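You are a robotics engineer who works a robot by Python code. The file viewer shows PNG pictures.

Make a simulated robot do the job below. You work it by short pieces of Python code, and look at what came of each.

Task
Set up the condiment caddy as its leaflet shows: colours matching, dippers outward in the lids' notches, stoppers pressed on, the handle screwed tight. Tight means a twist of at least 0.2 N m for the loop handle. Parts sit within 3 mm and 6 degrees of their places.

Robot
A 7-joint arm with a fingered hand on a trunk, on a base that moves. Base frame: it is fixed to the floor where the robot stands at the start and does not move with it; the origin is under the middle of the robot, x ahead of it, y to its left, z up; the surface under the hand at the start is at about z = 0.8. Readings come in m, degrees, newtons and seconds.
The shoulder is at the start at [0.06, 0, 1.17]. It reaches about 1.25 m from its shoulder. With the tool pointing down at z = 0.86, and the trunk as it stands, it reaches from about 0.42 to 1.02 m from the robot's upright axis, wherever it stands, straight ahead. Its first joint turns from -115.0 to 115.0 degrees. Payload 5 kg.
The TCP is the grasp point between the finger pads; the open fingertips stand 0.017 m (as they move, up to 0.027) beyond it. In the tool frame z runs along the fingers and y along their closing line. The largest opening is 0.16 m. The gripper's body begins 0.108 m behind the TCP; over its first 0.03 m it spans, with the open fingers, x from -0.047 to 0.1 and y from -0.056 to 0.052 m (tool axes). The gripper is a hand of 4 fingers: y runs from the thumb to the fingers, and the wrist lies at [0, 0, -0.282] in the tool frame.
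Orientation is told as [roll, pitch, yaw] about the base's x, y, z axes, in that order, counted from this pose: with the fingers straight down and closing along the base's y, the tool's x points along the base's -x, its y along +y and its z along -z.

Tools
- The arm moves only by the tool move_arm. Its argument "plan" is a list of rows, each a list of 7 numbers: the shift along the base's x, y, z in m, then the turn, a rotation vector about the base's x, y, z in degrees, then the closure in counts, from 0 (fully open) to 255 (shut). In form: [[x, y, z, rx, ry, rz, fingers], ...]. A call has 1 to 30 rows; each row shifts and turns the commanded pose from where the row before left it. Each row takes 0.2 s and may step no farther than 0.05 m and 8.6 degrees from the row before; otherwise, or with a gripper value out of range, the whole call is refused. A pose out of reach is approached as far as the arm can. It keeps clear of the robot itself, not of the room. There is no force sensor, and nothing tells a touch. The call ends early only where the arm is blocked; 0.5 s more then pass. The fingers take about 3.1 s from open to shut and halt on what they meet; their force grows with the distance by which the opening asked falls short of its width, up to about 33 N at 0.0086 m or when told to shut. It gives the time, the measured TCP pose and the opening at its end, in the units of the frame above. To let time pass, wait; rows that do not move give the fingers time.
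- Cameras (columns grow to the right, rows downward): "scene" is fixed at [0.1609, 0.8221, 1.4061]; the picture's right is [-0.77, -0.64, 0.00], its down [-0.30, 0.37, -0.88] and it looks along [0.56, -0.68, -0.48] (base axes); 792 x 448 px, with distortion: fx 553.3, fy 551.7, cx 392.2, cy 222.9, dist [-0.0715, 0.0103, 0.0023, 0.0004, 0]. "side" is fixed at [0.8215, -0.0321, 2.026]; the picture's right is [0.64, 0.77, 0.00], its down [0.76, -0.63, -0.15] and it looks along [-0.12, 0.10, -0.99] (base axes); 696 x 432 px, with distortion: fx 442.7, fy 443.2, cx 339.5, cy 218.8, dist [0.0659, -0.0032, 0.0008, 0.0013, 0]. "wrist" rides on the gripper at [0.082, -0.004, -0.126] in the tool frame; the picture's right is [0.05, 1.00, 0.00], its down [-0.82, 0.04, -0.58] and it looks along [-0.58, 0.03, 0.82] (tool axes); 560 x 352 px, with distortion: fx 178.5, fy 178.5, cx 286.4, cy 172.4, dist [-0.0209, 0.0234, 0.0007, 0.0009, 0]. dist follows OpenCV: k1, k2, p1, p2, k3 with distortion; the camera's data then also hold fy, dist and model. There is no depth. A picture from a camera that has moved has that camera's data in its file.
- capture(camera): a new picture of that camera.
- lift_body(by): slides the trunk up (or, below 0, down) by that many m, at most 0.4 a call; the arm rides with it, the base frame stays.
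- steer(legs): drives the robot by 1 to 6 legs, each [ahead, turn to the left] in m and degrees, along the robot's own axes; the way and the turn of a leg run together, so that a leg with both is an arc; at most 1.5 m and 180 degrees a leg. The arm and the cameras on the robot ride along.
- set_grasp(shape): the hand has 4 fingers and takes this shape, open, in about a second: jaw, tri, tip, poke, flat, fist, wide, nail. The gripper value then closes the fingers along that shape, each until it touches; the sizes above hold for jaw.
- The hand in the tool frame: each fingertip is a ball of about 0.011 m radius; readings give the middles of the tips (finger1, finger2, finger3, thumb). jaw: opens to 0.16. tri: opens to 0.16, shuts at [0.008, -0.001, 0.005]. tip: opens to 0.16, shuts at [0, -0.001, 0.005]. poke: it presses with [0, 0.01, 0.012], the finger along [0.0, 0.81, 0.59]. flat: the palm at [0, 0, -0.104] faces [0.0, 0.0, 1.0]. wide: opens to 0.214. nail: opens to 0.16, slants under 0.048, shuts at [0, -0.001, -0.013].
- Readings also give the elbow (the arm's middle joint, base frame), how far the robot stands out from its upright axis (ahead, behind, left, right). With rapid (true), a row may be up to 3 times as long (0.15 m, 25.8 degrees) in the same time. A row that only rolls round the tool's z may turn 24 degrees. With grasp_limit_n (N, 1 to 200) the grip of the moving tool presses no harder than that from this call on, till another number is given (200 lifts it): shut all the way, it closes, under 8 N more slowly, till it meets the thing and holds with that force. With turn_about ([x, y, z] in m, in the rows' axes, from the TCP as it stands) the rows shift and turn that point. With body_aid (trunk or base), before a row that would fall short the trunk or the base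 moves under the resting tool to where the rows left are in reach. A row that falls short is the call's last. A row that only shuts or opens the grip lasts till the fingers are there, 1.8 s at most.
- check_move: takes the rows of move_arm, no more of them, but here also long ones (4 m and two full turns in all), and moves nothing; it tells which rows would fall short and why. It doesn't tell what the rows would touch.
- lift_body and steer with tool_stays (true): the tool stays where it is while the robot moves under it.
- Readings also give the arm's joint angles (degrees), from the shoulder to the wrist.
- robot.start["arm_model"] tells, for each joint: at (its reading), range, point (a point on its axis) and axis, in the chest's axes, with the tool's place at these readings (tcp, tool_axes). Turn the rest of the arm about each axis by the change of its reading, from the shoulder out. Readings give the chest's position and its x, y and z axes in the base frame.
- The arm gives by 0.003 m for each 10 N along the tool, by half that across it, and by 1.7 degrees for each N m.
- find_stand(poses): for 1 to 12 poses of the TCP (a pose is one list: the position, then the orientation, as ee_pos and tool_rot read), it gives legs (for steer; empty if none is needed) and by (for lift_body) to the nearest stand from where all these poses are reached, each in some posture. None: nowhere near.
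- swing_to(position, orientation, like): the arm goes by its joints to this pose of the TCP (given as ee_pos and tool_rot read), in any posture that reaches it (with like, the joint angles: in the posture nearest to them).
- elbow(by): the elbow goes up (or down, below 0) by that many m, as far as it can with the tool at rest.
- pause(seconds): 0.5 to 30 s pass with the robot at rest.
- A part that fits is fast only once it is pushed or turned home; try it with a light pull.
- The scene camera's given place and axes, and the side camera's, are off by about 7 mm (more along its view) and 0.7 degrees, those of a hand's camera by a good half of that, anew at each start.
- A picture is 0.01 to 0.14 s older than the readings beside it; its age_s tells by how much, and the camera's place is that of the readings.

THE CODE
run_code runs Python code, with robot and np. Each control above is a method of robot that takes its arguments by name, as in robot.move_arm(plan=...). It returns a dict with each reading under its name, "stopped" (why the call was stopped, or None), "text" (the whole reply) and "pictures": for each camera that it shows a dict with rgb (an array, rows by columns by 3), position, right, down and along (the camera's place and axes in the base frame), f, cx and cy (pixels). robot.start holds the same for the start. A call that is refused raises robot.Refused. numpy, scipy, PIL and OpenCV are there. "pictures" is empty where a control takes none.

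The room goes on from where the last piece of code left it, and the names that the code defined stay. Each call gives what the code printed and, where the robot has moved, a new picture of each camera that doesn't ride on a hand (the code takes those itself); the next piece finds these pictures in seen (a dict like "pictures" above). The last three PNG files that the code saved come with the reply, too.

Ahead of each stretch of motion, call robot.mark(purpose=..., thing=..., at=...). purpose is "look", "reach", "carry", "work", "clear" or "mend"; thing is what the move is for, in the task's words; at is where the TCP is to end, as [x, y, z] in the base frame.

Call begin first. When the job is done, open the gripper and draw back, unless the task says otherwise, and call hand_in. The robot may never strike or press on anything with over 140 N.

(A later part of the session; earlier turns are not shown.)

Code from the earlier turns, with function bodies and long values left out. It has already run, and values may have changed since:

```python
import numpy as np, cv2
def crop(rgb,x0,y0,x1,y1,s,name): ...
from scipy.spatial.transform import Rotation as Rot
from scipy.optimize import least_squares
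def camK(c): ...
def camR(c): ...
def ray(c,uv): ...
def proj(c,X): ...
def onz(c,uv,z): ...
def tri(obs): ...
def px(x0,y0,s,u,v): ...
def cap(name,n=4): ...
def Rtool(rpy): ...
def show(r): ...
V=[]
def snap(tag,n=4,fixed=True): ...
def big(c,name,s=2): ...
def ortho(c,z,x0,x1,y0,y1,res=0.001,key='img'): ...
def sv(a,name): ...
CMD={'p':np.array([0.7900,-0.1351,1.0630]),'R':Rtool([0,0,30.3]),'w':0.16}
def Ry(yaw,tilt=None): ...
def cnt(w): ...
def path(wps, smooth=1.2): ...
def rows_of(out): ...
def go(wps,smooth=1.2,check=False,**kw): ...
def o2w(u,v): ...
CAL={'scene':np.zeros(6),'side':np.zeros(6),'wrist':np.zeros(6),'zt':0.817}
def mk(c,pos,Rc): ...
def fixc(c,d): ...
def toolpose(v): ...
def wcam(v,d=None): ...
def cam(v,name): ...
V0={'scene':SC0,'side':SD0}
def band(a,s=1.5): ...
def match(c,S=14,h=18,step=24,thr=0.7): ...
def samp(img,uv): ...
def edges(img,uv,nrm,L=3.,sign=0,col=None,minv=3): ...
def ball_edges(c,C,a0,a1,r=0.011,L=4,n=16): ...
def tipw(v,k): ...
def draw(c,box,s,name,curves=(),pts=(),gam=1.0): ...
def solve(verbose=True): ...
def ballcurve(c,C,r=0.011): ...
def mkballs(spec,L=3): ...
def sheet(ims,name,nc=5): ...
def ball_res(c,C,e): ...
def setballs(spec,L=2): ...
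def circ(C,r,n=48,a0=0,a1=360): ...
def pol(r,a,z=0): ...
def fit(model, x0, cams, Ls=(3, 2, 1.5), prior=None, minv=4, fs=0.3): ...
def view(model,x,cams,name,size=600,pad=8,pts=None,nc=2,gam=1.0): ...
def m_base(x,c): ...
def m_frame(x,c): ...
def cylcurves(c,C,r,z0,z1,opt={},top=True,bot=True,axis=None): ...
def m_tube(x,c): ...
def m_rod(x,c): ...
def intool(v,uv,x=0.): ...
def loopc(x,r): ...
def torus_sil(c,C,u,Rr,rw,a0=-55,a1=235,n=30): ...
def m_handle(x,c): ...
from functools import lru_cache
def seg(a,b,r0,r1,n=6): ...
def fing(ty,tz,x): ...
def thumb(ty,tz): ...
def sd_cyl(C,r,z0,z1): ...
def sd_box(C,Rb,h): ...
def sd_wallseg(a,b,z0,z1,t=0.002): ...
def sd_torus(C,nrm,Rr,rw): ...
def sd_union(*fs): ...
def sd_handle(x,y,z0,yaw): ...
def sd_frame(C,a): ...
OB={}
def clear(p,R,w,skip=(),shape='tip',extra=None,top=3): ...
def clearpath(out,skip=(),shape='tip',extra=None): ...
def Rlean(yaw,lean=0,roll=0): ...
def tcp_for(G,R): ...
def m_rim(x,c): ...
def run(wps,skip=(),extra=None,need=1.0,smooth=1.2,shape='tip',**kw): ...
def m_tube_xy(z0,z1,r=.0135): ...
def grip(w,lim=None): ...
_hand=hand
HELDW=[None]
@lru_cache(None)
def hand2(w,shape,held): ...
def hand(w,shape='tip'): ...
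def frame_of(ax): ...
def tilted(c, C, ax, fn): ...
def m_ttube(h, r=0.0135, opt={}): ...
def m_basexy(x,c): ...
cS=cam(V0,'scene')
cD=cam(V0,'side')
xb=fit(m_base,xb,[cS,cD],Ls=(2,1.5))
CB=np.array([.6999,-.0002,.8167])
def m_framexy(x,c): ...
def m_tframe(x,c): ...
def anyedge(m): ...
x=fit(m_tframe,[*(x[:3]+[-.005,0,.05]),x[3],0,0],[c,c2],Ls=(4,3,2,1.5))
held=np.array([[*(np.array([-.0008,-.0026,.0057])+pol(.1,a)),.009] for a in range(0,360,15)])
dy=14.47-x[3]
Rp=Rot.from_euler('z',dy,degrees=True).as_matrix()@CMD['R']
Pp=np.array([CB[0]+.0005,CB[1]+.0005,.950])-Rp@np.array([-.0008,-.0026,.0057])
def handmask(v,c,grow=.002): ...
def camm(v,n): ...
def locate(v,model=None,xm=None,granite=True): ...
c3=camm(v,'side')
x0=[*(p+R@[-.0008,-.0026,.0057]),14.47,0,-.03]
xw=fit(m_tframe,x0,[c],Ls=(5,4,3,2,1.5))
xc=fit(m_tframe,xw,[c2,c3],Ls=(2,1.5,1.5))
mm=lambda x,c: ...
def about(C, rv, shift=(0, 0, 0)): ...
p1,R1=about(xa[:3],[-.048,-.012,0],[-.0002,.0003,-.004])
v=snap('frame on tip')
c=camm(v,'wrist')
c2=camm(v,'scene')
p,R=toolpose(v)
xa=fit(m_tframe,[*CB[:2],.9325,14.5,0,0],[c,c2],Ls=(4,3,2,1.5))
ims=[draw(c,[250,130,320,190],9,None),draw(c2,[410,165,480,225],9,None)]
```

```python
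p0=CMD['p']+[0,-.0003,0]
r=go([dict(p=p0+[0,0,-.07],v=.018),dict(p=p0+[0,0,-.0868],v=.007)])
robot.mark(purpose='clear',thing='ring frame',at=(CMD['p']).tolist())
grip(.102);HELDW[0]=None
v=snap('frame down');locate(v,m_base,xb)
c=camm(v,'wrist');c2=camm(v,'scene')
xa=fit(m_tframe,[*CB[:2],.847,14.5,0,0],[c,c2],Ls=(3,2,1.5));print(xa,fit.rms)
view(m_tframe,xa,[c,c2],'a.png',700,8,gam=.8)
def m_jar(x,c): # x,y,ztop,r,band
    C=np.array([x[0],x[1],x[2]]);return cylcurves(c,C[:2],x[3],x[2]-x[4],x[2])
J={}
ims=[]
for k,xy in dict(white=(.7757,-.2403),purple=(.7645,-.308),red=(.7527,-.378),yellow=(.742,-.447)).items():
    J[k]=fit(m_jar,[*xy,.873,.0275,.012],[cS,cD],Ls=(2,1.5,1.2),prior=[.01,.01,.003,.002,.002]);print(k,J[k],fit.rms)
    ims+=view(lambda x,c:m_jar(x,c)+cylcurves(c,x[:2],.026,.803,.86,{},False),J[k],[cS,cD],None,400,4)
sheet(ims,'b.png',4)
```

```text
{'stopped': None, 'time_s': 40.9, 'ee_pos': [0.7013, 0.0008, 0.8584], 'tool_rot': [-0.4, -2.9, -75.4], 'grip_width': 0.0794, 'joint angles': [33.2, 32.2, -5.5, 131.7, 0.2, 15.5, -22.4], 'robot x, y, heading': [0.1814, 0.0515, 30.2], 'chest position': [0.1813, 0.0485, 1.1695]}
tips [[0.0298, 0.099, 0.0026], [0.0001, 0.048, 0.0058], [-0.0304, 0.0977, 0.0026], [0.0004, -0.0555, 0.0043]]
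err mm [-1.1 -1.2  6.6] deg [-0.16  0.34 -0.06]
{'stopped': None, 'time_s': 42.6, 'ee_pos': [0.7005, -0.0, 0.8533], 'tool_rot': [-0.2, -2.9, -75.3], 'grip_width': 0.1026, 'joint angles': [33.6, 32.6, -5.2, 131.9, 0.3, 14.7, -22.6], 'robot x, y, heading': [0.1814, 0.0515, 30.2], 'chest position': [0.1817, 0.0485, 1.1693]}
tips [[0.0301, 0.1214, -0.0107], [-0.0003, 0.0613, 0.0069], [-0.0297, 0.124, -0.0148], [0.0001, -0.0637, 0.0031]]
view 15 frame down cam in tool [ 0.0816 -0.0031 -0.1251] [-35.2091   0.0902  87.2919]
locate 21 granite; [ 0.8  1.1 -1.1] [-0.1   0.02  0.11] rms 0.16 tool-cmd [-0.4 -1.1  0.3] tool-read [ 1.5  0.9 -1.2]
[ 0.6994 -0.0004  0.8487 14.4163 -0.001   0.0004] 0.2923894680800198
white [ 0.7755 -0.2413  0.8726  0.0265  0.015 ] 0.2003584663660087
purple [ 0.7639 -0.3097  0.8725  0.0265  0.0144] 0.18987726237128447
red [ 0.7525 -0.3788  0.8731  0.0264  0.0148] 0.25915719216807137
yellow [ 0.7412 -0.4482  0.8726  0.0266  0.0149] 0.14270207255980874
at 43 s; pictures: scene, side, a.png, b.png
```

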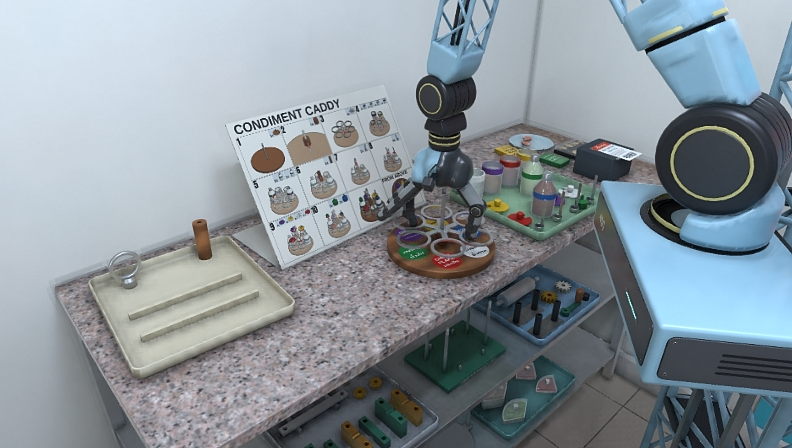

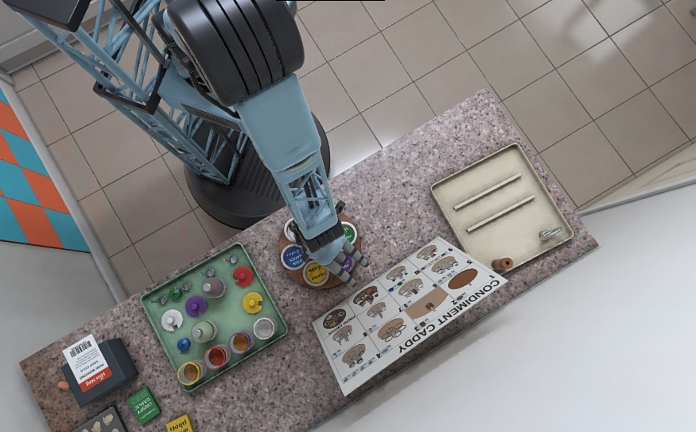

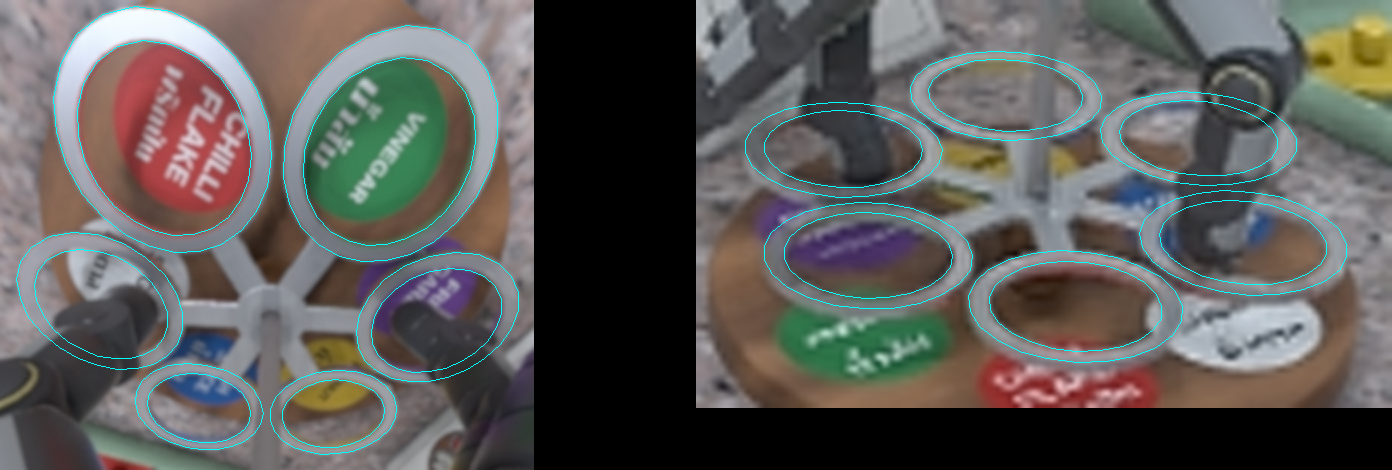

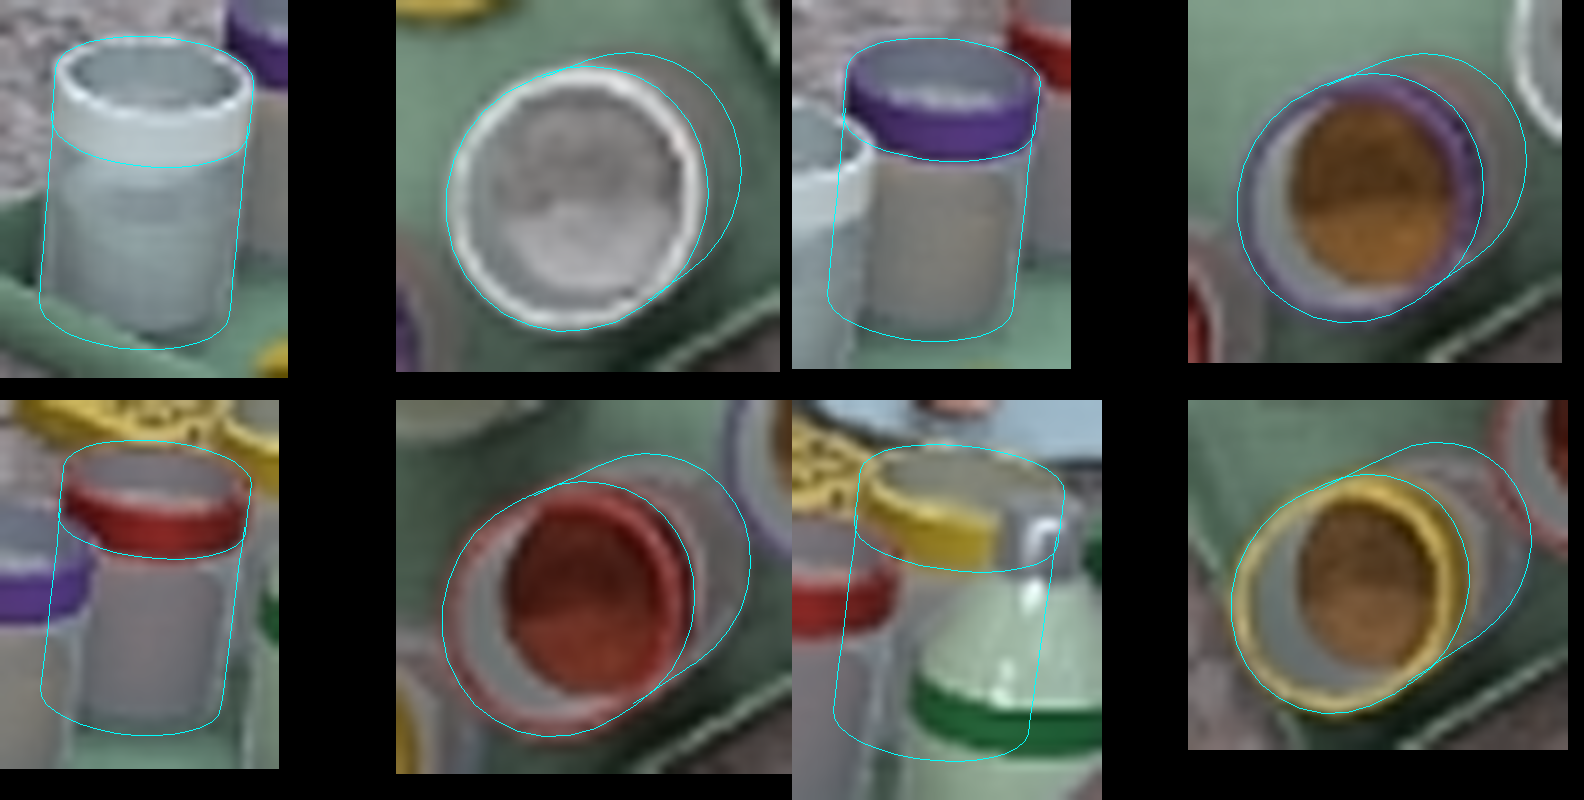

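```python
FR=np.array([.6995,-.0003,.8487]);FA=14.42
OB['frame']=sd_frame(FR,FA)
def m_bot(x,c): # x,y,band z0,z1,r,neck r,neck top
    return cylcurves(c,x[:2],x[4],x[2],x[3],{},False,True)+[(circ([x[0],x[1],x[3]],x[4],16,*(np.degrees(np.arctan2(*(c['position'][:2]-x[:2])[::-1]))+np.array([-80,80]))),{})]+cylcurves(c,x[:2],x[5],x[6]-.016,x[6],{},True,False)
BT={};ims=[]
for k,xy in dict(blue=(.6067,-.2835),green=(.681,-.366)).items():
    BT[k]=fit(m_bot,[*xy,.848,.862,.0265,.009,.905],[cS,cD],Ls=(3,2,1.5,1.2),prior=[.01,.01,.005,.005,.002,.002,.004]);print(k,BT[k],fit.rms)
    ims+=view(lambda x,c:m_bot(x,c)+cylcurves(c,x[:2],.026,.803,.85,{},False),BT[k],[cS,cD],None,480,5)
sheet(ims,'a.png',4)
draw(cS,[530,165,615,240],16,'b.png');draw(cD,[140,240,290,350],10,'c.png')
```

```text
blue [ 0.6084 -0.2816  0.8504  0.8632  0.0268  0.0094  0.9093] 0.21367469098964245
green [ 0.6824 -0.3673  0.8494  0.8622  0.0257  0.0078  0.9078] 0.24596783555993737
at 43 s; pictures: a.png, b.png, c.png
```

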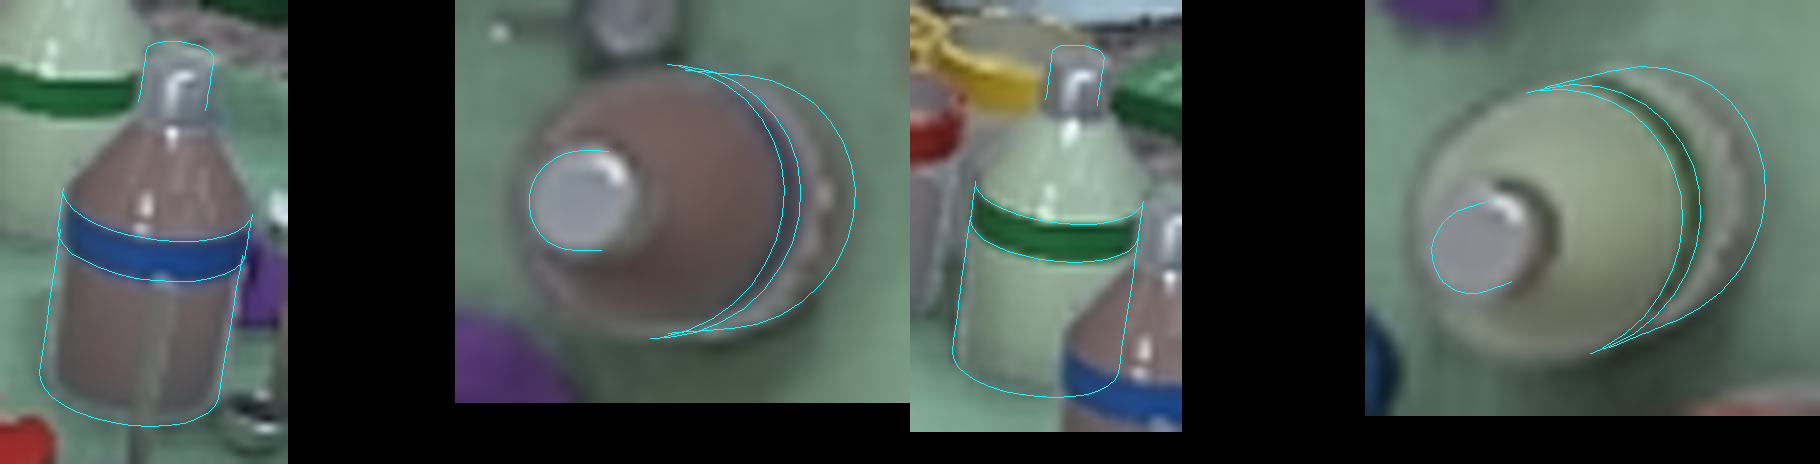

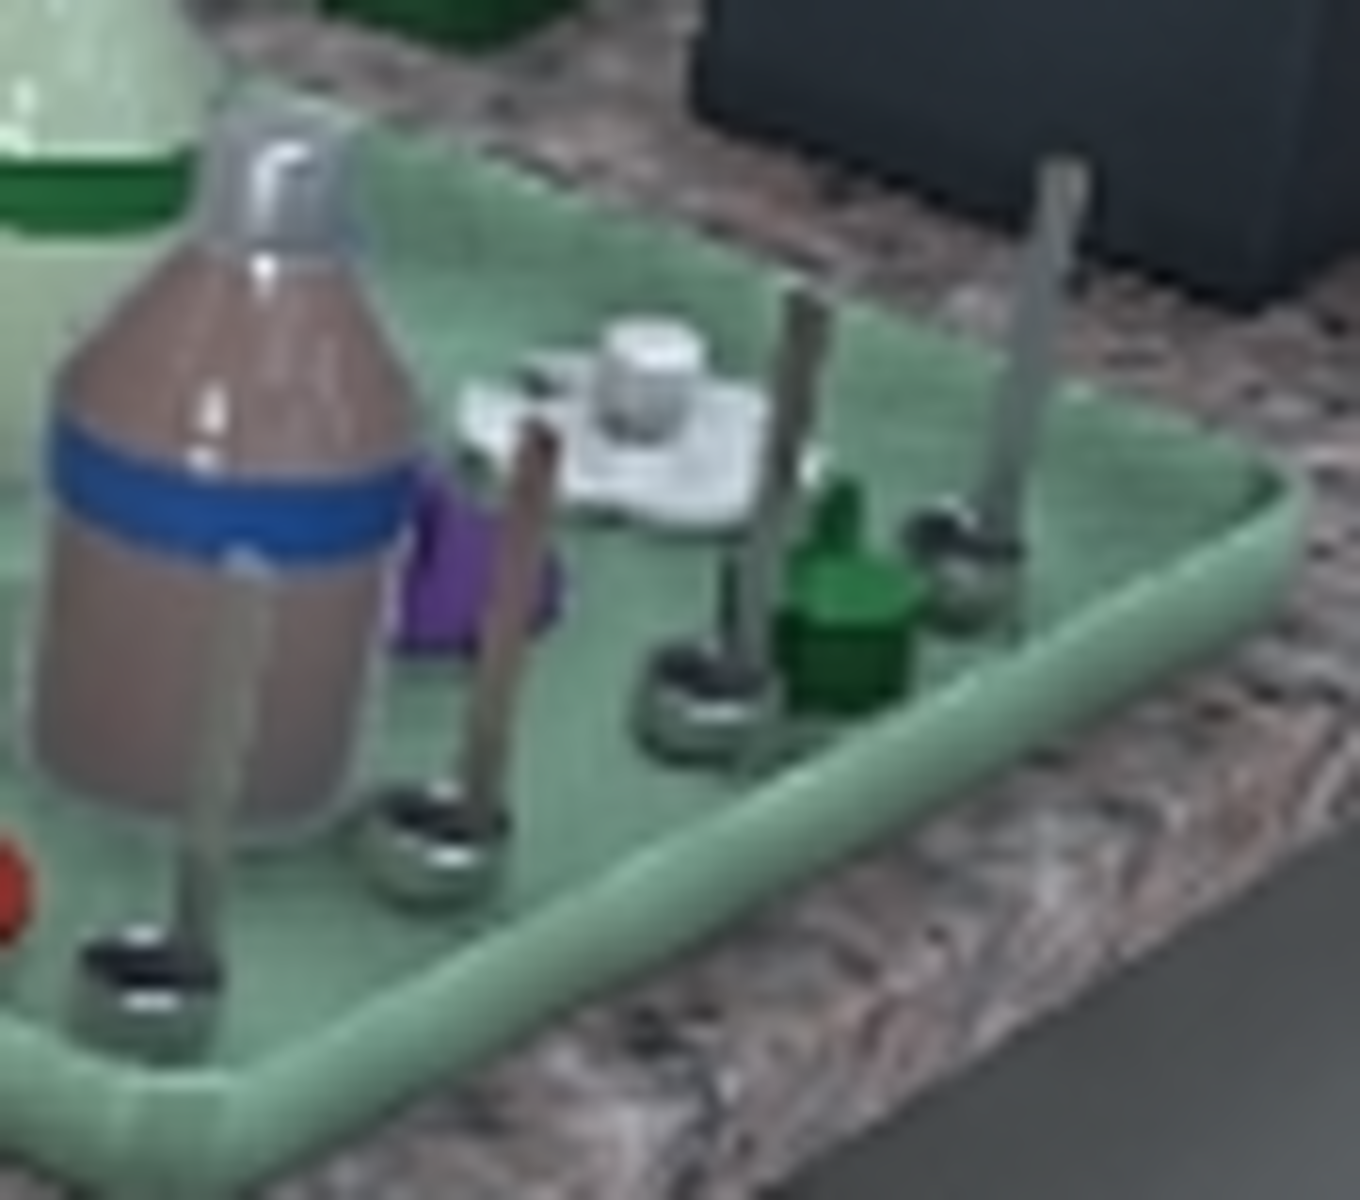

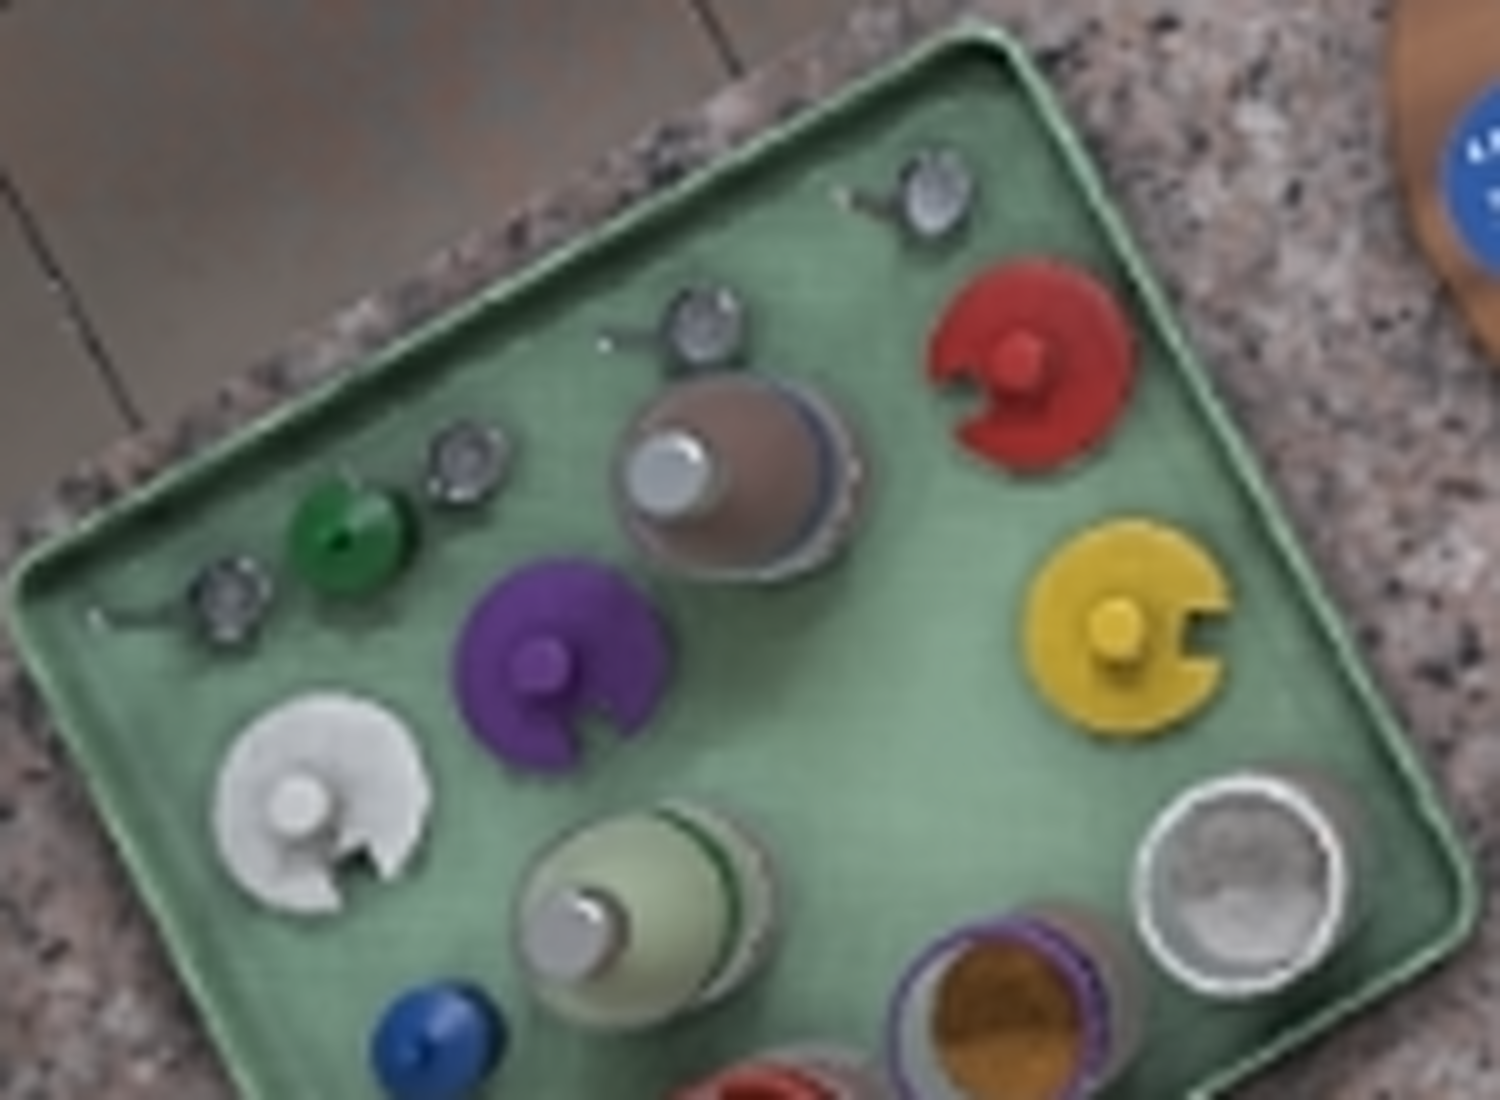

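```python
q10=lambda u,v:px(140,240,10,u,v);q16=lambda u,v:px(530,165,16,u,v)
DIP=[]
for cup,top,tops in [((228,598),(97,615),(1066,160)),((462,462),(345,478),(808,295)),((702,322),(603,343),(540,428)),((935,192),(843,200),(245,555))]:
    C=onz(cD,q10(*cup),.812);T,e=tri([(cD,q10(*top)),(cS,q16(*tops))]);DIP.append((C,T));print(C,T,e,np.degrees(np.arctan2(*(T-C)[1::-1])),np.linalg.norm((T-C)[:2]))
LID={k:onz(cD,q10(*uv),.8255) for k,uv in dict(red=(1018,360),yellow=(1116,628),purple=(540,665),white=(298,805)).items()};print(LID)
STP={'green':onz(cD,q10(352,540),.815),'blue':onz(cD,q10(438,1045),.815)};print(STP, tri([(cD,q10(340,540)),(cS,q16(843,482))]))
k2=[onz(cD,px(130,195,5,*uv),0.82) for uv in[(545,232),(795,680),(285,992),(50,512)]];print(k2)
OB['rimR']=sd_union(*[sd_wallseg(k2[i],k2[(i+1)%4],.797,.821) for i in range(4)])
def sd_bottle(C,z0): return sd_union(sd_cyl(C,.0262,z0,z0+.061),*[sd_cyl(C,.0262-.016*t,z0,z0+.061+.028*t+.002) for t in(.15,.3,.45,.6,.8,1)],sd_cyl(C,.0095,z0,z0+.106))
for k in J: OB['jar '+k]=sd_cyl(J[k][:2],.0265,.803,.8728)
for k in BT: OB['bottle '+k]=sd_bottle(BT[k][:2],.803)
for k,C in LID.items(): OB['lid '+k]=sd_union(sd_cyl(C,.0275,.803,.812),sd_cyl(C,.008,.803,.826))
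for k,C in STP.items(): OB['stopper '+k]=sd_union(sd_cyl(C,.015,.803,.825),sd_cyl(C,.004,.803,.84))
for i,(C,T) in enumerate(DIP): OB['dip%d'%i]=sd_union(sd_cyl(C,.012,.803,.815),sd_cyl(T,.0045,.803,.876))
bx=[onz(cD,uv,.87) for uv in[(60,364),(104,343),(122,383),(75,406)]];print(bx)
OB['printer']=sd_box(np.array([.575,-.62,.84]),Rot.from_euler('z',-9,degrees=True).as_matrix(),np.array([.085,.085,.055]))
SPOT=dict(purple=0,green=1,red=2,white=3,blue=4,yellow=5)
def seat(k): return FR+pol(.0731,FA+60*SPOT[k])
def scan(G,w,skip,yaws=range(-270,91,10),shape='tip',lean=0,roll=0):
    out=[]
    for yaw in yaws:
        R=Rlean(yaw,lean,roll);a=clear(tcp_for(G,R),R,w,skip,shape,top=1)[0]
        out.append((yaw,a[0]))
    return out
@lru_cache(None)
def hand2(w,shape,held):
    S=dict(_hand(w,shape))
    if shape=='tip': S['idle']=np.r_[fing(.095,.004,.03),fing(.095,.004,-.03),S['idle']]
    return S
for k in J: print(k,[(y,int(d)) for y,d in scan([*J[k][:2],.862],.064,['jar '+k]) if d>1])
```

```text
[ 0.542  -0.4109  0.812 ] [ 0.5395 -0.4178  0.8765] [array([0.1, 0. ]), array([ 0.1, -0. ])] -109.71550351457105 0.007407931293217455
[ 0.5527 -0.3428  0.812 ] [ 0.5514 -0.3514  0.8737] [array([0.3, 0.1]), array([ 0.4, -0.1])] -98.11101755203997 0.008719188465533921
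[ 0.5637 -0.2715  0.812 ] [ 0.5641 -0.2824  0.8728] [array([-0.3, -0.1]), array([-0.3,  0.1])] -88.18091219065052 0.010903001021766631
[ 0.5759 -0.2022  0.812 ] [ 0.5754 -0.2127  0.8754] [array([0., 0.]), array([ 0., -0.])] -93.16894798868037 0.010453620333528101
{'red': array([ 0.6284, -0.2106,  0.8255]), 'yellow': array([ 0.7008, -0.2334,  0.8255]), 'purple': array([ 0.6113, -0.3549,  0.8255]), 'white': array([ 0.5999, -0.4238,  0.8255])}
{'green': array([ 0.5513, -0.3763,  0.815 ]), 'blue': array([ 0.6708, -0.4352,  0.815 ])} (array([ 0.5516, -0.3743,  0.8341]), [array([-0.8, -0.3]), array([-0.9,  0.2])])
[array([ 0.5489, -0.1603,  0.82  ]), array([ 0.821 , -0.2032,  0.82  ]), array([ 0.7741, -0.4973,  0.82  ]), array([ 0.5008, -0.4499,  0.82  ])]
[array([ 0.5233, -0.6687,  0.87  ]), array([ 0.5501, -0.5624,  0.87  ]), array([ 0.656 , -0.5824,  0.87  ]), array([ 0.6272, -0.6947,  0.87  ])]
white [(-270, 13), (-260, 19), (-250, 16), (-240, 7), (-140, 10), (-130, 20), (-120, 29), (-110, 29), (-100, 29), (-90, 29), (-80, 28), (-70, 10), (-60, 6), (-50, 5), (30, 5), (40, 13), (50, 21), (60, 29), (70, 29), (80, 19), (90, 13)]
purple [(-140, 9), (-130, 20), (-120, 29), (-110, 29), (-100, 29), (-90, 28), (-80, 21), (-70, 16), (-60, 11), (40, 10), (50, 17), (60, 3), (70, 2), (80, 9)]
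red [(-140, 8), (-60, 7)]
yellow [(-270, 23), (-260, 23), (-250, 14), (-150, 5), (-140, 12), (-130, 16), (-120, 21), (-110, 21), (-100, 20), (-90, 21), (-80, 25), (-70, 21), (-60, 11), (80, 7), (90, 23)]
at 43 s; pictures: none, as the robot has not moved
```

```python
OB0=dict(OB)
for k in('purple','yellow','white','red'):
    print(k,'pick',[(y,int(d)) for y,d in scan([*J[k][:2],.862],.064,['jar '+k]) if d>4])
    del OB['jar '+k]
    print(k,'place',[(y,int(d)) for y,d in scan([*seat(k)[:2],.8757],.062,[]) if d>2])
    OB['jar '+k]=sd_cyl(seat(k),.0265,.8167,.8867)
for k in('green','blue'):
    print(k,'pick',[(y,int(d)) for y,d in scan([*BT[k][:2],.899],.034,['bottle '+k]) if d>4])
    del OB['bottle '+k]
    print(k,'place',[(y,int(d)) for y,d in scan([*seat(k)[:2],.9127],.034,[]) if d>2])
    OB['bottle '+k]=sd_bottle(seat(k),.8167)
OB.clear();OB.update(OB0)
```

```text
purple pick [(-140, 9), (-130, 20), (-120, 29), (-110, 29), (-100, 29), (-90, 28), (-80, 21), (-70, 16), (-60, 11), (40, 10), (50, 17), (80, 9)]
purple place [(-210, 6), (-200, 11), (-190, 11), (-180, 11), (-170, 12), (-160, 12), (-150, 11), (-140, 11), (-130, 7), (-120, 2), (-100, 2), (-50, 10), (-40, 12), (-30, 11), (-20, 11), (-10, 11), (0, 11), (10, 12), (20, 12), (30, 11), (40, 11), (50, 11), (60, 4)]
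yellow pick [(-270, 23), (-260, 23), (-250, 14), (-150, 5), (-140, 12), (-130, 16), (-120, 21), (-110, 21), (-100, 20), (-90, 21), (-80, 25), (-70, 21), (-60, 11), (80, 7), (90, 23)]
yellow place [(-270, 6), (-260, 11), (-250, 11), (-240, 11), (-230, 3), (-160, 4), (-110, 10), (-100, 12), (-90, 11), (-80, 11), (-70, 11), (-60, 4), (90, 6)]
white pick [(-270, 13), (-260, 19), (-250, 16), (-240, 7), (-220, 5), (-150, 22), (-140, 29), (-130, 29), (-120, 29), (-110, 29), (-100, 29), (-90, 29), (-80, 28), (-70, 10), (-60, 6), (-50, 21), (-40, 7), (-30, 9), (-20, 25), (-10, 27), (0, 28), (10, 29), (20, 26), (30, 30), (40, 29), (50, 29), (60, 29), (70, 29), (80, 19), (90, 13)]
white place [(-230, 10), (-220, 12), (-210, 11), (-200, 11), (-190, 11), (-180, 11), (-170, 12), (-160, 12), (-150, 11), (-140, 5), (-30, 6), (-20, 11), (-10, 11), (0, 11), (10, 12), (20, 12), (30, 11), (40, 11), (50, 11), (60, 11), (70, 12), (80, 9)]
red pick [(-230, 9), (-220, 12), (-210, 14), (-200, 24), (-190, 32), (-180, 31), (-170, 31), (-160, 24), (-150, 16), (-140, 8), (-60, 7), (-50, 15), (-40, 23), (-30, 30), (-20, 31), (-10, 31), (0, 37), (10, 32), (20, 22), (30, 11)]
red place [(-270, 11), (-260, 11), (-250, 11), (-240, 4), (-70, 7), (-60, 11), (-50, 3), (20, 4), (70, 10), (80, 12), (90, 11)]
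green pick [(-270, 30), (-260, 25), (-250, 29), (-240, 35), (-230, 37), (-220, 48), (-210, 49), (-200, 48), (-190, 51), (-180, 48), (-170, 48), (-160, 51), (-150, 47), (-140, 46), (-130, 47), (-120, 50), (-110, 55), (-100, 61), (-90, 66), (-80, 68), (-70, 69), (-60, 66), (-50, 63), (-40, 61), (-30, 59), (-20, 52), (-10, 37), (0, 22), (10, 7), (40, 11), (70, 5), (80, 20), (90, 30)]
green place [(-270, 16), (-260, 17), (-250, 16), (-240, 16), (-230, 5), (-200, 7), (-190, 7), (-160, 6), (-150, 16), (-140, 16), (-130, 16), (-120, 16), (-110, 16), (-100, 18), (-90, 20), (-80, 19), (-70, 19), (-60, 20), (-50, 22), (-40, 17), (-30, 11), (-20, 7), (-10, 7), (0, 11), (10, 18), (20, 22), (30, 20), (40, 19), (50, 19), (60, 20), (70, 18), (80, 16), (90, 16)]
blue pick [(-270, 14), (-260, 14), (-250, 16), (-240, 14), (-230, 15), (-220, 23), (-210, 16), (-200, 14), (-190, 19), (-180, 29), (-170, 38), (-160, 34), (-150, 30), (-140, 26), (-130, 22), (-120, 19), (-110, 16), (-100, 14), (-90, 13), (-80, 14), (-70, 15), (-60, 18), (-50, 21), (-40, 25), (-30, 29), (-20, 33), (-10, 29), (0, 22), (10, 20), (20, 24), (30, 25), (40, 20), (50, 21), (60, 19), (70, 16), (80, 15), (90, 14)]
blue place [(-270, 20), (-260, 19), (-250, 19), (-240, 20), (-230, 22), (-220, 17), (-210, 11), (-200, 8), (-190, 8), (-180, 12), (-170, 18), (-160, 22), (-150, 20), (-140, 19), (-130, 19), (-120, 20), (-110, 18), (-100, 16), (-90, 16), (-80, 17), (-70, 16), (-60, 15), (-50, 4), (-20, 8), (-10, 7), (20, 6), (30, 16), (40, 16), (50, 16), (60, 16), (70, 16), (80, 18), (90, 20)]
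at 43 s; pictures: none, as the robot has not moved
```

```python
def m_tjar(x,c): # x: top centre xyz, tilts
    def fn(cl):
        a=np.degrees(np.arctan2(*cl['position'][1::-1]))
        return [(circ([0,0,0],.0263,40),{'ref':np.zeros(3)}),(circ([0,0,-.0145],.0263,16,a-60,a+60),{'ref':np.zeros(3)})]+cylcurves(cl,np.zeros(2),.0262,-.07,-.0,{},False,True)
    return tilted(c,x[:3],np.array([x[3],x[4],1]),fn)
def pick_jar(k,yaw,via):
    Rg=Ry(yaw);Pg=tcp_for([*J[k][:2],.8615],Rg)+[.0004,.0004,0]
    robot.mark(purpose='reach',thing=k+' jar',at=Pg.tolist())
    r=run(via+[dict(p=Pg+[0,0,.055],R=Rg,w=.066),dict(p=Pg,v=.02)],need=2)
    if r is None: return
    grip(.04,15);HELDW[0]=.05
    v=snap(k+' jar gripped');locate(v);c=camm(v,'wrist');c2=camm(v,'scene');p,R=toolpose(v)
    x=fit(m_tjar,[*J[k][:3],0,0],[c,c2],Ls=(3,2,1.5),prior=[.003,.003,.001,.03,.03]);it=R.T@(x[:3]-p);print(x,fit.rms,'in tool',it)
    view(m_tjar,x,[c,c2],'a.png',600,14,gam=.8)
    return it
p0=CMD['p'].copy()
IT=pick_jar('purple',-82,[dict(p=p0+[0,0,.035],v=.02),dict(p=p0+[.008,-.05,.075],w=.095),dict(p=[.745,-.22,.935],w=.075)])
```

```text
15 rows; clear [(-7.5, 'frame', 'idle', 0), (6.3, 'jar purple', 'thumb', 13), (17.4, 'rod', 'palm', 0), (20.9, 'base', 'mid', 0), (22.8, 'bottle green', 'thumb', 14)]
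NOT RUN
at 43 s; pictures: none, as the robot has not moved
```

```python
DROOP=[False]
def hand(w,shape='tip'):
    if HELDW[0] is not None and w<HELDW[0]: return hand2(round(HELDW[0],3),shape,True)
    return hand2(w,shape,True) if DROOP[0] else _hand(w,shape)
_scan=scan
def scan(*a,**k):
    DROOP[0]=True
    try: return _scan(*a,**k)
    finally: DROOP[0]=False
IT=pick_jar('purple',-82,[dict(p=p0+[0,0,.035],v=.02),dict(p=p0+[.008,-.05,.075],w=.095),dict(p=[.745,-.22,.935],w=.075)])
```

```text
15 rows; clear [(2.7, 'frame', 'thumb', 0), (6.3, 'jar purple', 'thumb', 13), (17.4, 'rod', 'palm', 0), (20.9, 'base', 'mid', 0), (22.8, 'bottle green', 'thumb', 14)]
{'stopped': None, 'time_s': 46.1, 'ee_pos': [0.7642, -0.3102, 0.8696], 'tool_rot': [0.0, 0.2, -82.1], 'grip_width': 0.0647, 'joint angles': [64.0, 42.3, -3.3, 103.9, 4.3, 34.0, -47.7], 'robot x, y, heading': [0.1814, 0.0515, 30.2], 'chest position': [0.1817, 0.0483, 1.1693]}
tips [[0.0301, 0.1223, -0.013], [-0.0002, 0.0433, 0.0062], [-0.0306, 0.1256, -0.0148], [-0.0004, -0.045, 0.0036]]
err mm [-0.6 -1.   3.1] deg [ 0.2   0.03 -0.1 ]
{'stopped': None, 'time_s': 47.4, 'ee_pos': [0.7652, -0.3088, 0.8686], 'tool_rot': [0.0, 0.2, -82.1], 'grip_width': 0.0483, 'joint angles': [64.0, 42.4, -3.3, 103.9, 4.3, 33.9, -47.7], 'robot x, y, heading': [0.1814, 0.0515, 30.2], 'chest position': [0.1818, 0.0483, 1.1693]}
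tips [[0.0301, 0.1102, -0.0027], [0.0, 0.0331, 0.0062], [-0.0303, 0.111, -0.004], [-0.0006, -0.0363, 0.0034]]
view 16 purple jar gripped cam in tool [ 0.0813 -0.0045 -0.1241] [-35.3265  -0.0277  87.0656]
locate 114 granite; [ 1.7 -0.3 -1.7] [0.04 0.03 0.11] rms 0.12 tool-cmd [ 1.5 -0.9 -0.5] tool-read [ 1.1 -1.3 -2.6]
[ 0.7657 -0.3086  0.8738 -0.0227  0.043 ] 0.4813426154076849 in tool [ 0.0016 -0.0005 -0.0078]
at 47 s; pictures: scene, side, a.png
```

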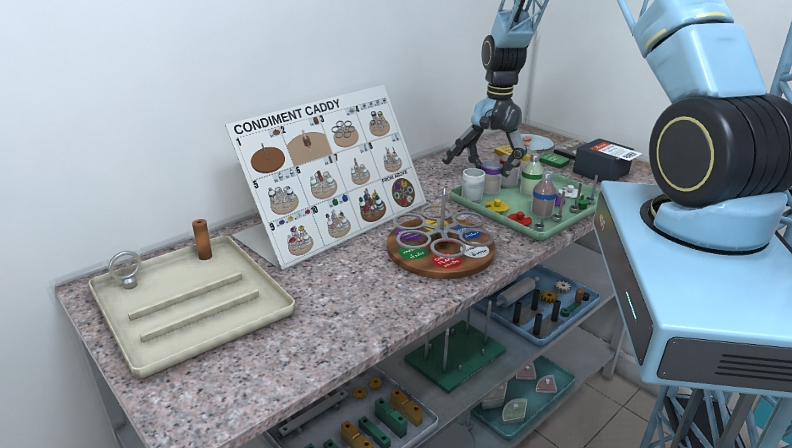

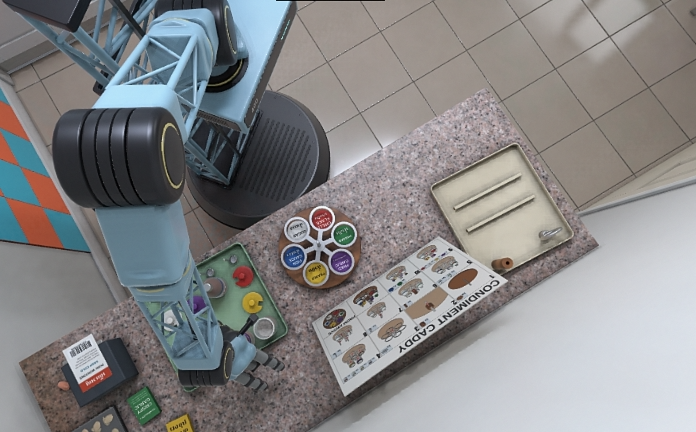

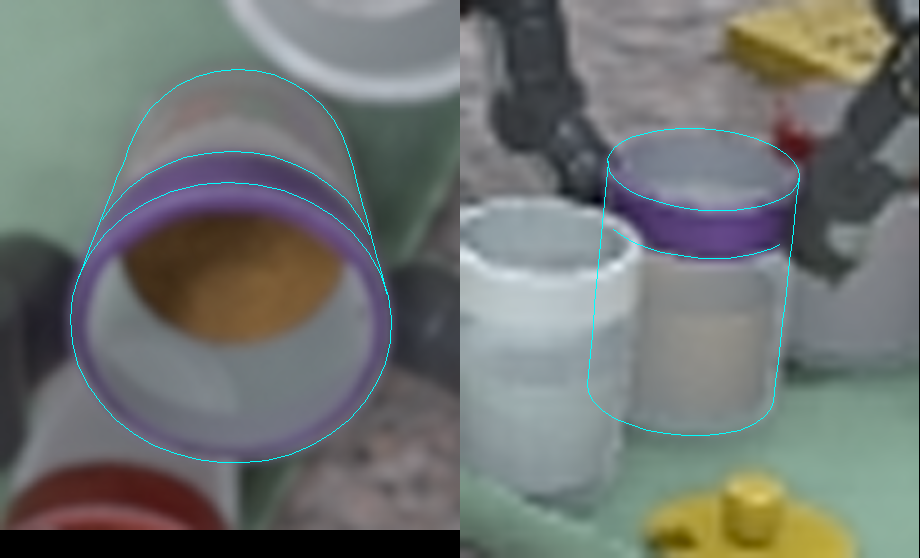

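```python
JP=dict(ri=.0232,band=.0145,rb=.0255,hb=.070)
def m_tjar(x,c):
    ri,band,rb,hb=(x[5:9] if len(x)>5 else JP.values())
    def fn(cl):
        a=np.degrees(np.arctan2(*cl['position'][1::-1]));Z={'ref':np.zeros(3)}
        return [(circ([0,0,0],.0263,24,a+85,a+275),Z),(circ([0,0,0],ri,16,a-70,a+70),Z),(circ([0,0,-band],.0263,16,a-55,a+55),Z)]+cylcurves(cl,np.zeros(2),rb,-hb,-.02,{},False,True)
    return tilted(c,x[:3],np.array([x[3],x[4],1]),fn)
v=V[-1];c=camm(v,'wrist');c2=camm(v,'scene');p,R=toolpose(v)
x=fit(m_tjar,[.765,-.309,.873,0,0,*JP.values()],[c,c2],Ls=(3,2,1.5),prior=[.003,.003,.0005,.0005,.0005,.002,.002,.001,.003]);IT=R.T@(x[:3]-p);print(x,fit.rms,IT)
JP.update(zip(JP.keys(),x[5:]))
ims=view(m_tjar,x,[c,c2],None,500,14,fit.pts,gam=.8)
def carry_jar(k,yaw,IT,via,dz=.075):
    del OB['jar '+k]
    held=np.array([[*(IT+pol(.02,a,z)),.0065] for a in range(0,360,30) for z in(.0065,.035,.0635)])
    Rp=Ry(yaw);S=seat(k);Pp=np.array([S[0]+.0003,S[1]+.0006,.860+.07])-Rp@IT
    robot.mark(purpose='carry',thing=k+' jar',at=(Pp+[0,0,-.0433]).tolist())
    p0=CMD['p'].copy()
    r=run([dict(p=p0+[0,0,.025],v=.014),dict(p=p0+[0,0,dz],v=.03)]+via+[dict(p=Pp+[0,0,.03],R=Rp,v=.035),dict(p=Pp,v=.018)],extra=held,skip=['floor'],need=2)
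    if r is None: OB['jar '+k]=sd_cyl(J[k][:2],.0265,.803,.8728);return
    v=snap(k+' jar over ring');locate(v,m_base,xb);c=camm(v,'wrist');c2=camm(v,'scene');p,R=toolpose(v)
    x=fit(m_tjar,[*(p+R@IT),0,0],[c,c2],Ls=(3,2,1.5),prior=[.003,.003,.002,.1,.1]);bot=x[:3]-.07*np.array([x[3],x[4],1])
    print(x,fit.rms,'in tool',R.T@(x[:3]-p),'bottom-seat',bot-S)
    fx=fit(m_tframe,[*FR,FA,0,0],[c,c2,camm(v,'side')],Ls=(1.5,1.2));print('frame',fx)
    return x,view(lambda x,c:m_tjar(x,c)+[(circ(S,.0285),{})],x,[c,c2],None,500,14,gam=.8)
o=carry_jar('purple',-40,IT,[dict(p=[.765,-.27,.965],v=.035),dict(p=[.765,-.08,.968],R=Ry(-55),v=.038)],dz=.085)
sheet(ims+o[1],'a.png',2)
```

```text
[ 0.7658 -0.3096  0.872   0.      0.0001  0.0229  0.0145  0.0266  0.067 ] 0.24471986016303804 [ 0.0006 -0.0005 -0.006 ]
16 rows; clear [(10.4, 'frame', 'held', 15), (11.5, 'rimR', 'held', 0), (14.8, 'jar white', 'held', 4), (18.8, 'jar red', 'held', 0), (25.9, 'rod', 'thumb', 15)]
{'stopped': None, 'time_s': 51.1, 'ee_pos': [0.7714, 0.0186, 0.9266], 'tool_rot': [-0.2, 0.2, -40.1], 'grip_width': 0.0481, 'joint angles': [43.1, 28.9, 7.6, 121.9, -7.3, 29.9, -49.8], 'robot x, y, heading': [0.1814, 0.0515, 30.2], 'chest position': [0.182, 0.0484, 1.1694]}
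tips [[0.0312, 0.0952, 0.0038], [0.0, 0.0331, 0.0062], [-0.0307, 0.0951, 0.0043], [-0.0006, -0.0363, 0.0034]]
err mm [-0.   0.1  2.6] deg [-0.02  0.28 -0.1 ]
view 17 purple jar over ring cam in tool [ 0.0825 -0.0051 -0.1227] [-35.2193   0.0428  86.9326]
locate 103 granite; [ 0.   1.1 -0.6] [-0.04  0.01  0.05] rms 0.13 tool-cmd [-1.   0.8 -0.5] tool-read [-1.   0.7 -3. ]
[0.7698 0.02   0.929  0.0048 0.0266] 0.28291722747260745 in tool [ 0.001   0.0001 -0.0055] bottom-seat [-0.0009  0.0003  0.0103]
frame [ 0.6996 -0.0005  0.8485 14.5287 -0.0018  0.0003]
at 51 s; pictures: scene, side, a.png
```

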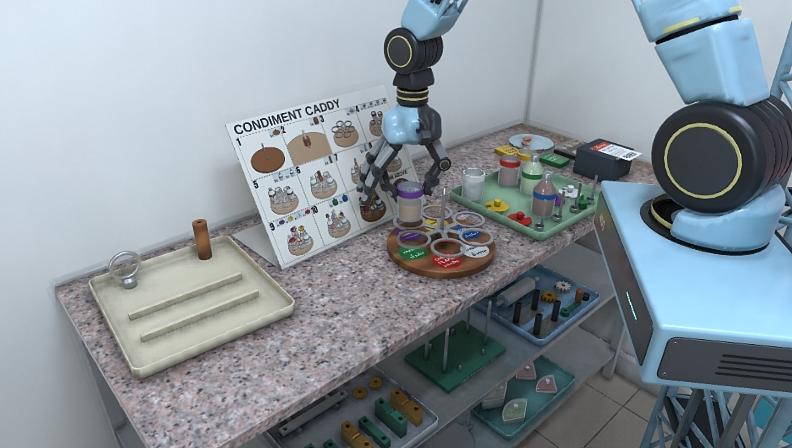

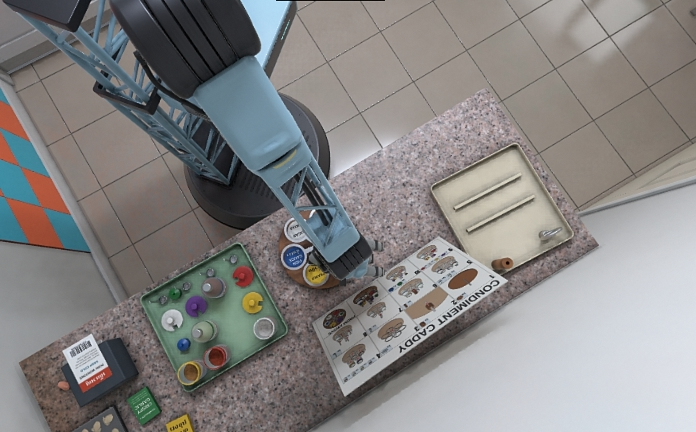

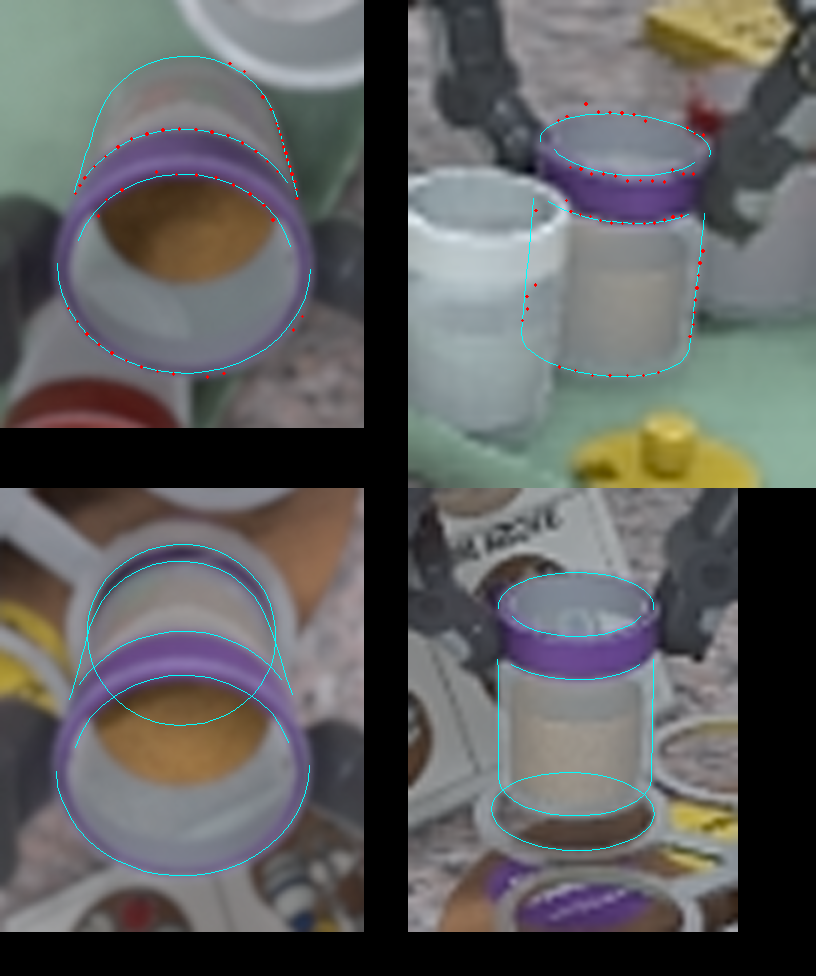

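```python
def set_jar(k,x,g=.7):
    S=seat(k);n=g*np.array([x[3],x[4],0]);bot=x[:3]-.069*np.array([x[3],x[4],1])
    mid=x[:3]-.035*np.array([x[3],x[4],1])
    p1,R1=about(mid,[n[1],-n[0],0],[S[0]-mid[0],S[1]-mid[1],0]);dz=.8167+.0002-bot[2];print('dz',dz)
    go([dict(p=p1+[0,0,-.006],R=R1,v=.006,a=2),dict(p=p1+[0,0,dz+.008],v=.013),dict(p=p1+[0,0,dz],v=.006)])
    robot.mark(purpose='clear',thing=k+' jar',at=(CMD['p']+[0,0,.05]).tolist())
    grip(.063);HELDW[0]=None
    OB['jar '+k]=sd_cyl(S,.0265,.8167,.8862)
    v=snap(k+' jar set',3);locate(v,m_base,xb);c=camm(v,'wrist');c2=camm(v,'scene')
    x=fit(m_tjar,[S[0],S[1],.8857,0,0],[c,c2],Ls=(3,2,1.5),prior=[.003,.003,.002,.02,.02]);print('jar',x,'off',x[:3]-S,fit.rms)
    return x
def pick_jar(k,yaw,via):
    Rg=Ry(yaw);Pg=tcp_for([*J[k][:2],.8615],Rg)
    robot.mark(purpose='reach',thing=k+' jar',at=Pg.tolist())
    r=run(via+[dict(p=Pg+[0,0,.055],R=Rg,w=.066),dict(p=Pg,v=.02)],need=2)
    if r is None: return
    grip(.04,15);HELDW[0]=.05
    v=snap(k+' jar gripped');locate(v);c=camm(v,'wrist');c2=camm(v,'scene');p,R=toolpose(v)
    x=fit(m_tjar,[*J[k][:3],0,0],[c,c2],Ls=(3,2,1.5),prior=[.003,.003,.0005,.003,.003]);it=R.T@(x[:3]-p);print(x,fit.rms,'in tool',it)
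    view(m_tjar,x,[c,c2],'a.png',500,14,gam=.8)
    return it
xj=set_jar('purple',o[0])
p0=CMD['p'].copy()
if np.linalg.norm((xj[:3]-seat('purple'))[:2])<.003 and abs(xj[2]-.8857)<.003:
    IT=pick_jar('yellow',-82,[dict(p=p0+[0,0,.04],v=.02),dict(p=p0+[0,-.02,.085],v=.03),dict(p=[.76,-.2,.965],R=Ry(-65),v=.045),dict(p=[.745,-.40,.945],R=Ry(-82),v=.045)])
```

```text
dz -0.04313081720557754
{'stopped': None, 'time_s': 52.5, 'ee_pos': [0.7717, 0.0163, 0.8844], 'tool_rot': [1.1, 0.5, -40.0], 'grip_width': 0.0481, 'joint angles': [44.2, 33.2, 7.8, 122.1, -7.1, 25.0, -50.9], 'robot x, y, heading': [0.1814, 0.0515, 30.2], 'chest position': [0.1818, 0.0483, 1.1694]}
tips [[0.0312, 0.0952, 0.0038], [0.0, 0.0331, 0.0062], [-0.0307, 0.0951, 0.0043], [-0.0006, -0.0363, 0.0034]]
err mm [-0.3 -0.4  3.5] deg [ 0.1  -0.13 -0.01]
{'stopped': None, 'time_s': 54.2, 'ee_pos': [0.7718, 0.0165, 0.8843], 'tool_rot': [1.1, 0.5, -40.0], 'grip_width': 0.0629, 'joint angles': [44.2, 33.2, 7.8, 122.1, -7.1, 25.0, -50.9], 'robot x, y, heading': [0.1814, 0.0515, 30.2], 'chest position': [0.1817, 0.0485, 1.1694]}
tips [[0.0296, 0.1239, -0.0143], [-0.0004, 0.0419, 0.0059], [-0.0309, 0.1236, -0.0132], [-0.0004, -0.0441, 0.0048]]
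view 18 purple jar set cam in tool [ 0.0814 -0.0055 -0.1228] [-35.1482   0.0219  87.0314]
locate 73 granite; [0.7 1.5 0.4] [-0.03 -0.02  0.04] rms 0.17 tool-cmd [-0.1 -0.1  1.3] tool-read [ 0.   0.1 -2.1]
jar [ 0.7718  0.0173  0.8865 -0.008   0.0204] off [ 0.0015 -0.0006  0.0378] 0.3135337655910428
18 rows; clear [(5.1, 'jar purple', 'mid', 0), (6.8, 'jar yellow', 'mid', 16), (14.4, 'frame', 'thumb', 0), (23.6, 'stopper blue', 'thumb', 17), (25.1, 'rod', 'thumb', 0)]
{'stopped': None, 'time_s': 58.5, 'ee_pos': [0.7418, -0.4491, 0.8685], 'tool_rot': [0.0, 0.0, -81.8], 'grip_width': 0.0664, 'joint angles': [74.1, 48.1, -3.3, 91.4, 3.7, 40.6, -56.9], 'robot x, y, heading': [0.1814, 0.0515, 30.2], 'chest position': [0.1818, 0.0484, 1.1694]}
tips [[0.0305, 0.124, -0.015], [-0.0002, 0.0426, 0.0062], [-0.0298, 0.1227, -0.0121], [-0.0001, -0.0448, 0.0039]]
err mm [ 0.1 -1.   2. ] deg [0.  0.  0.2]
{'stopped': None, 'time_s': 59.8, 'ee_pos': [0.742, -0.4491, 0.8681], 'tool_rot': [0.0, 0.0, -81.8], 'grip_width': 0.0485, 'joint angles': [74.1, 48.1, -3.3, 91.4, 3.7, 40.6, -56.9], 'robot x, y, heading': [0.1814, 0.0515, 30.2], 'chest position': [0.1819, 0.0482, 1.1694]}
tips [[0.0298, 0.1091, -0.0039], [0.0001, 0.0331, 0.0063], [-0.0305, 0.1091, -0.0028], [0.0008, -0.0358, 0.0039]]
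view 19 yellow jar gripped cam in tool [ 0.0818 -0.0047 -0.1244] [-35.5138   0.0016  87.0995]
locate 88 granite; [ 0.8  0.9 -1.8] [ 0.04  0.05 -0.03] rms 0.1 tool-cmd [ 0.4 -1.  -0.5] tool-read [ 0.2 -0.  -2.1]
[ 0.7417 -0.4474  0.873  -0.0015  0.0113] 0.29103635126588306 in tool [ 0.0017 -0.0002 -0.0071]
at 60 s; pictures: scene, side, a.png
```

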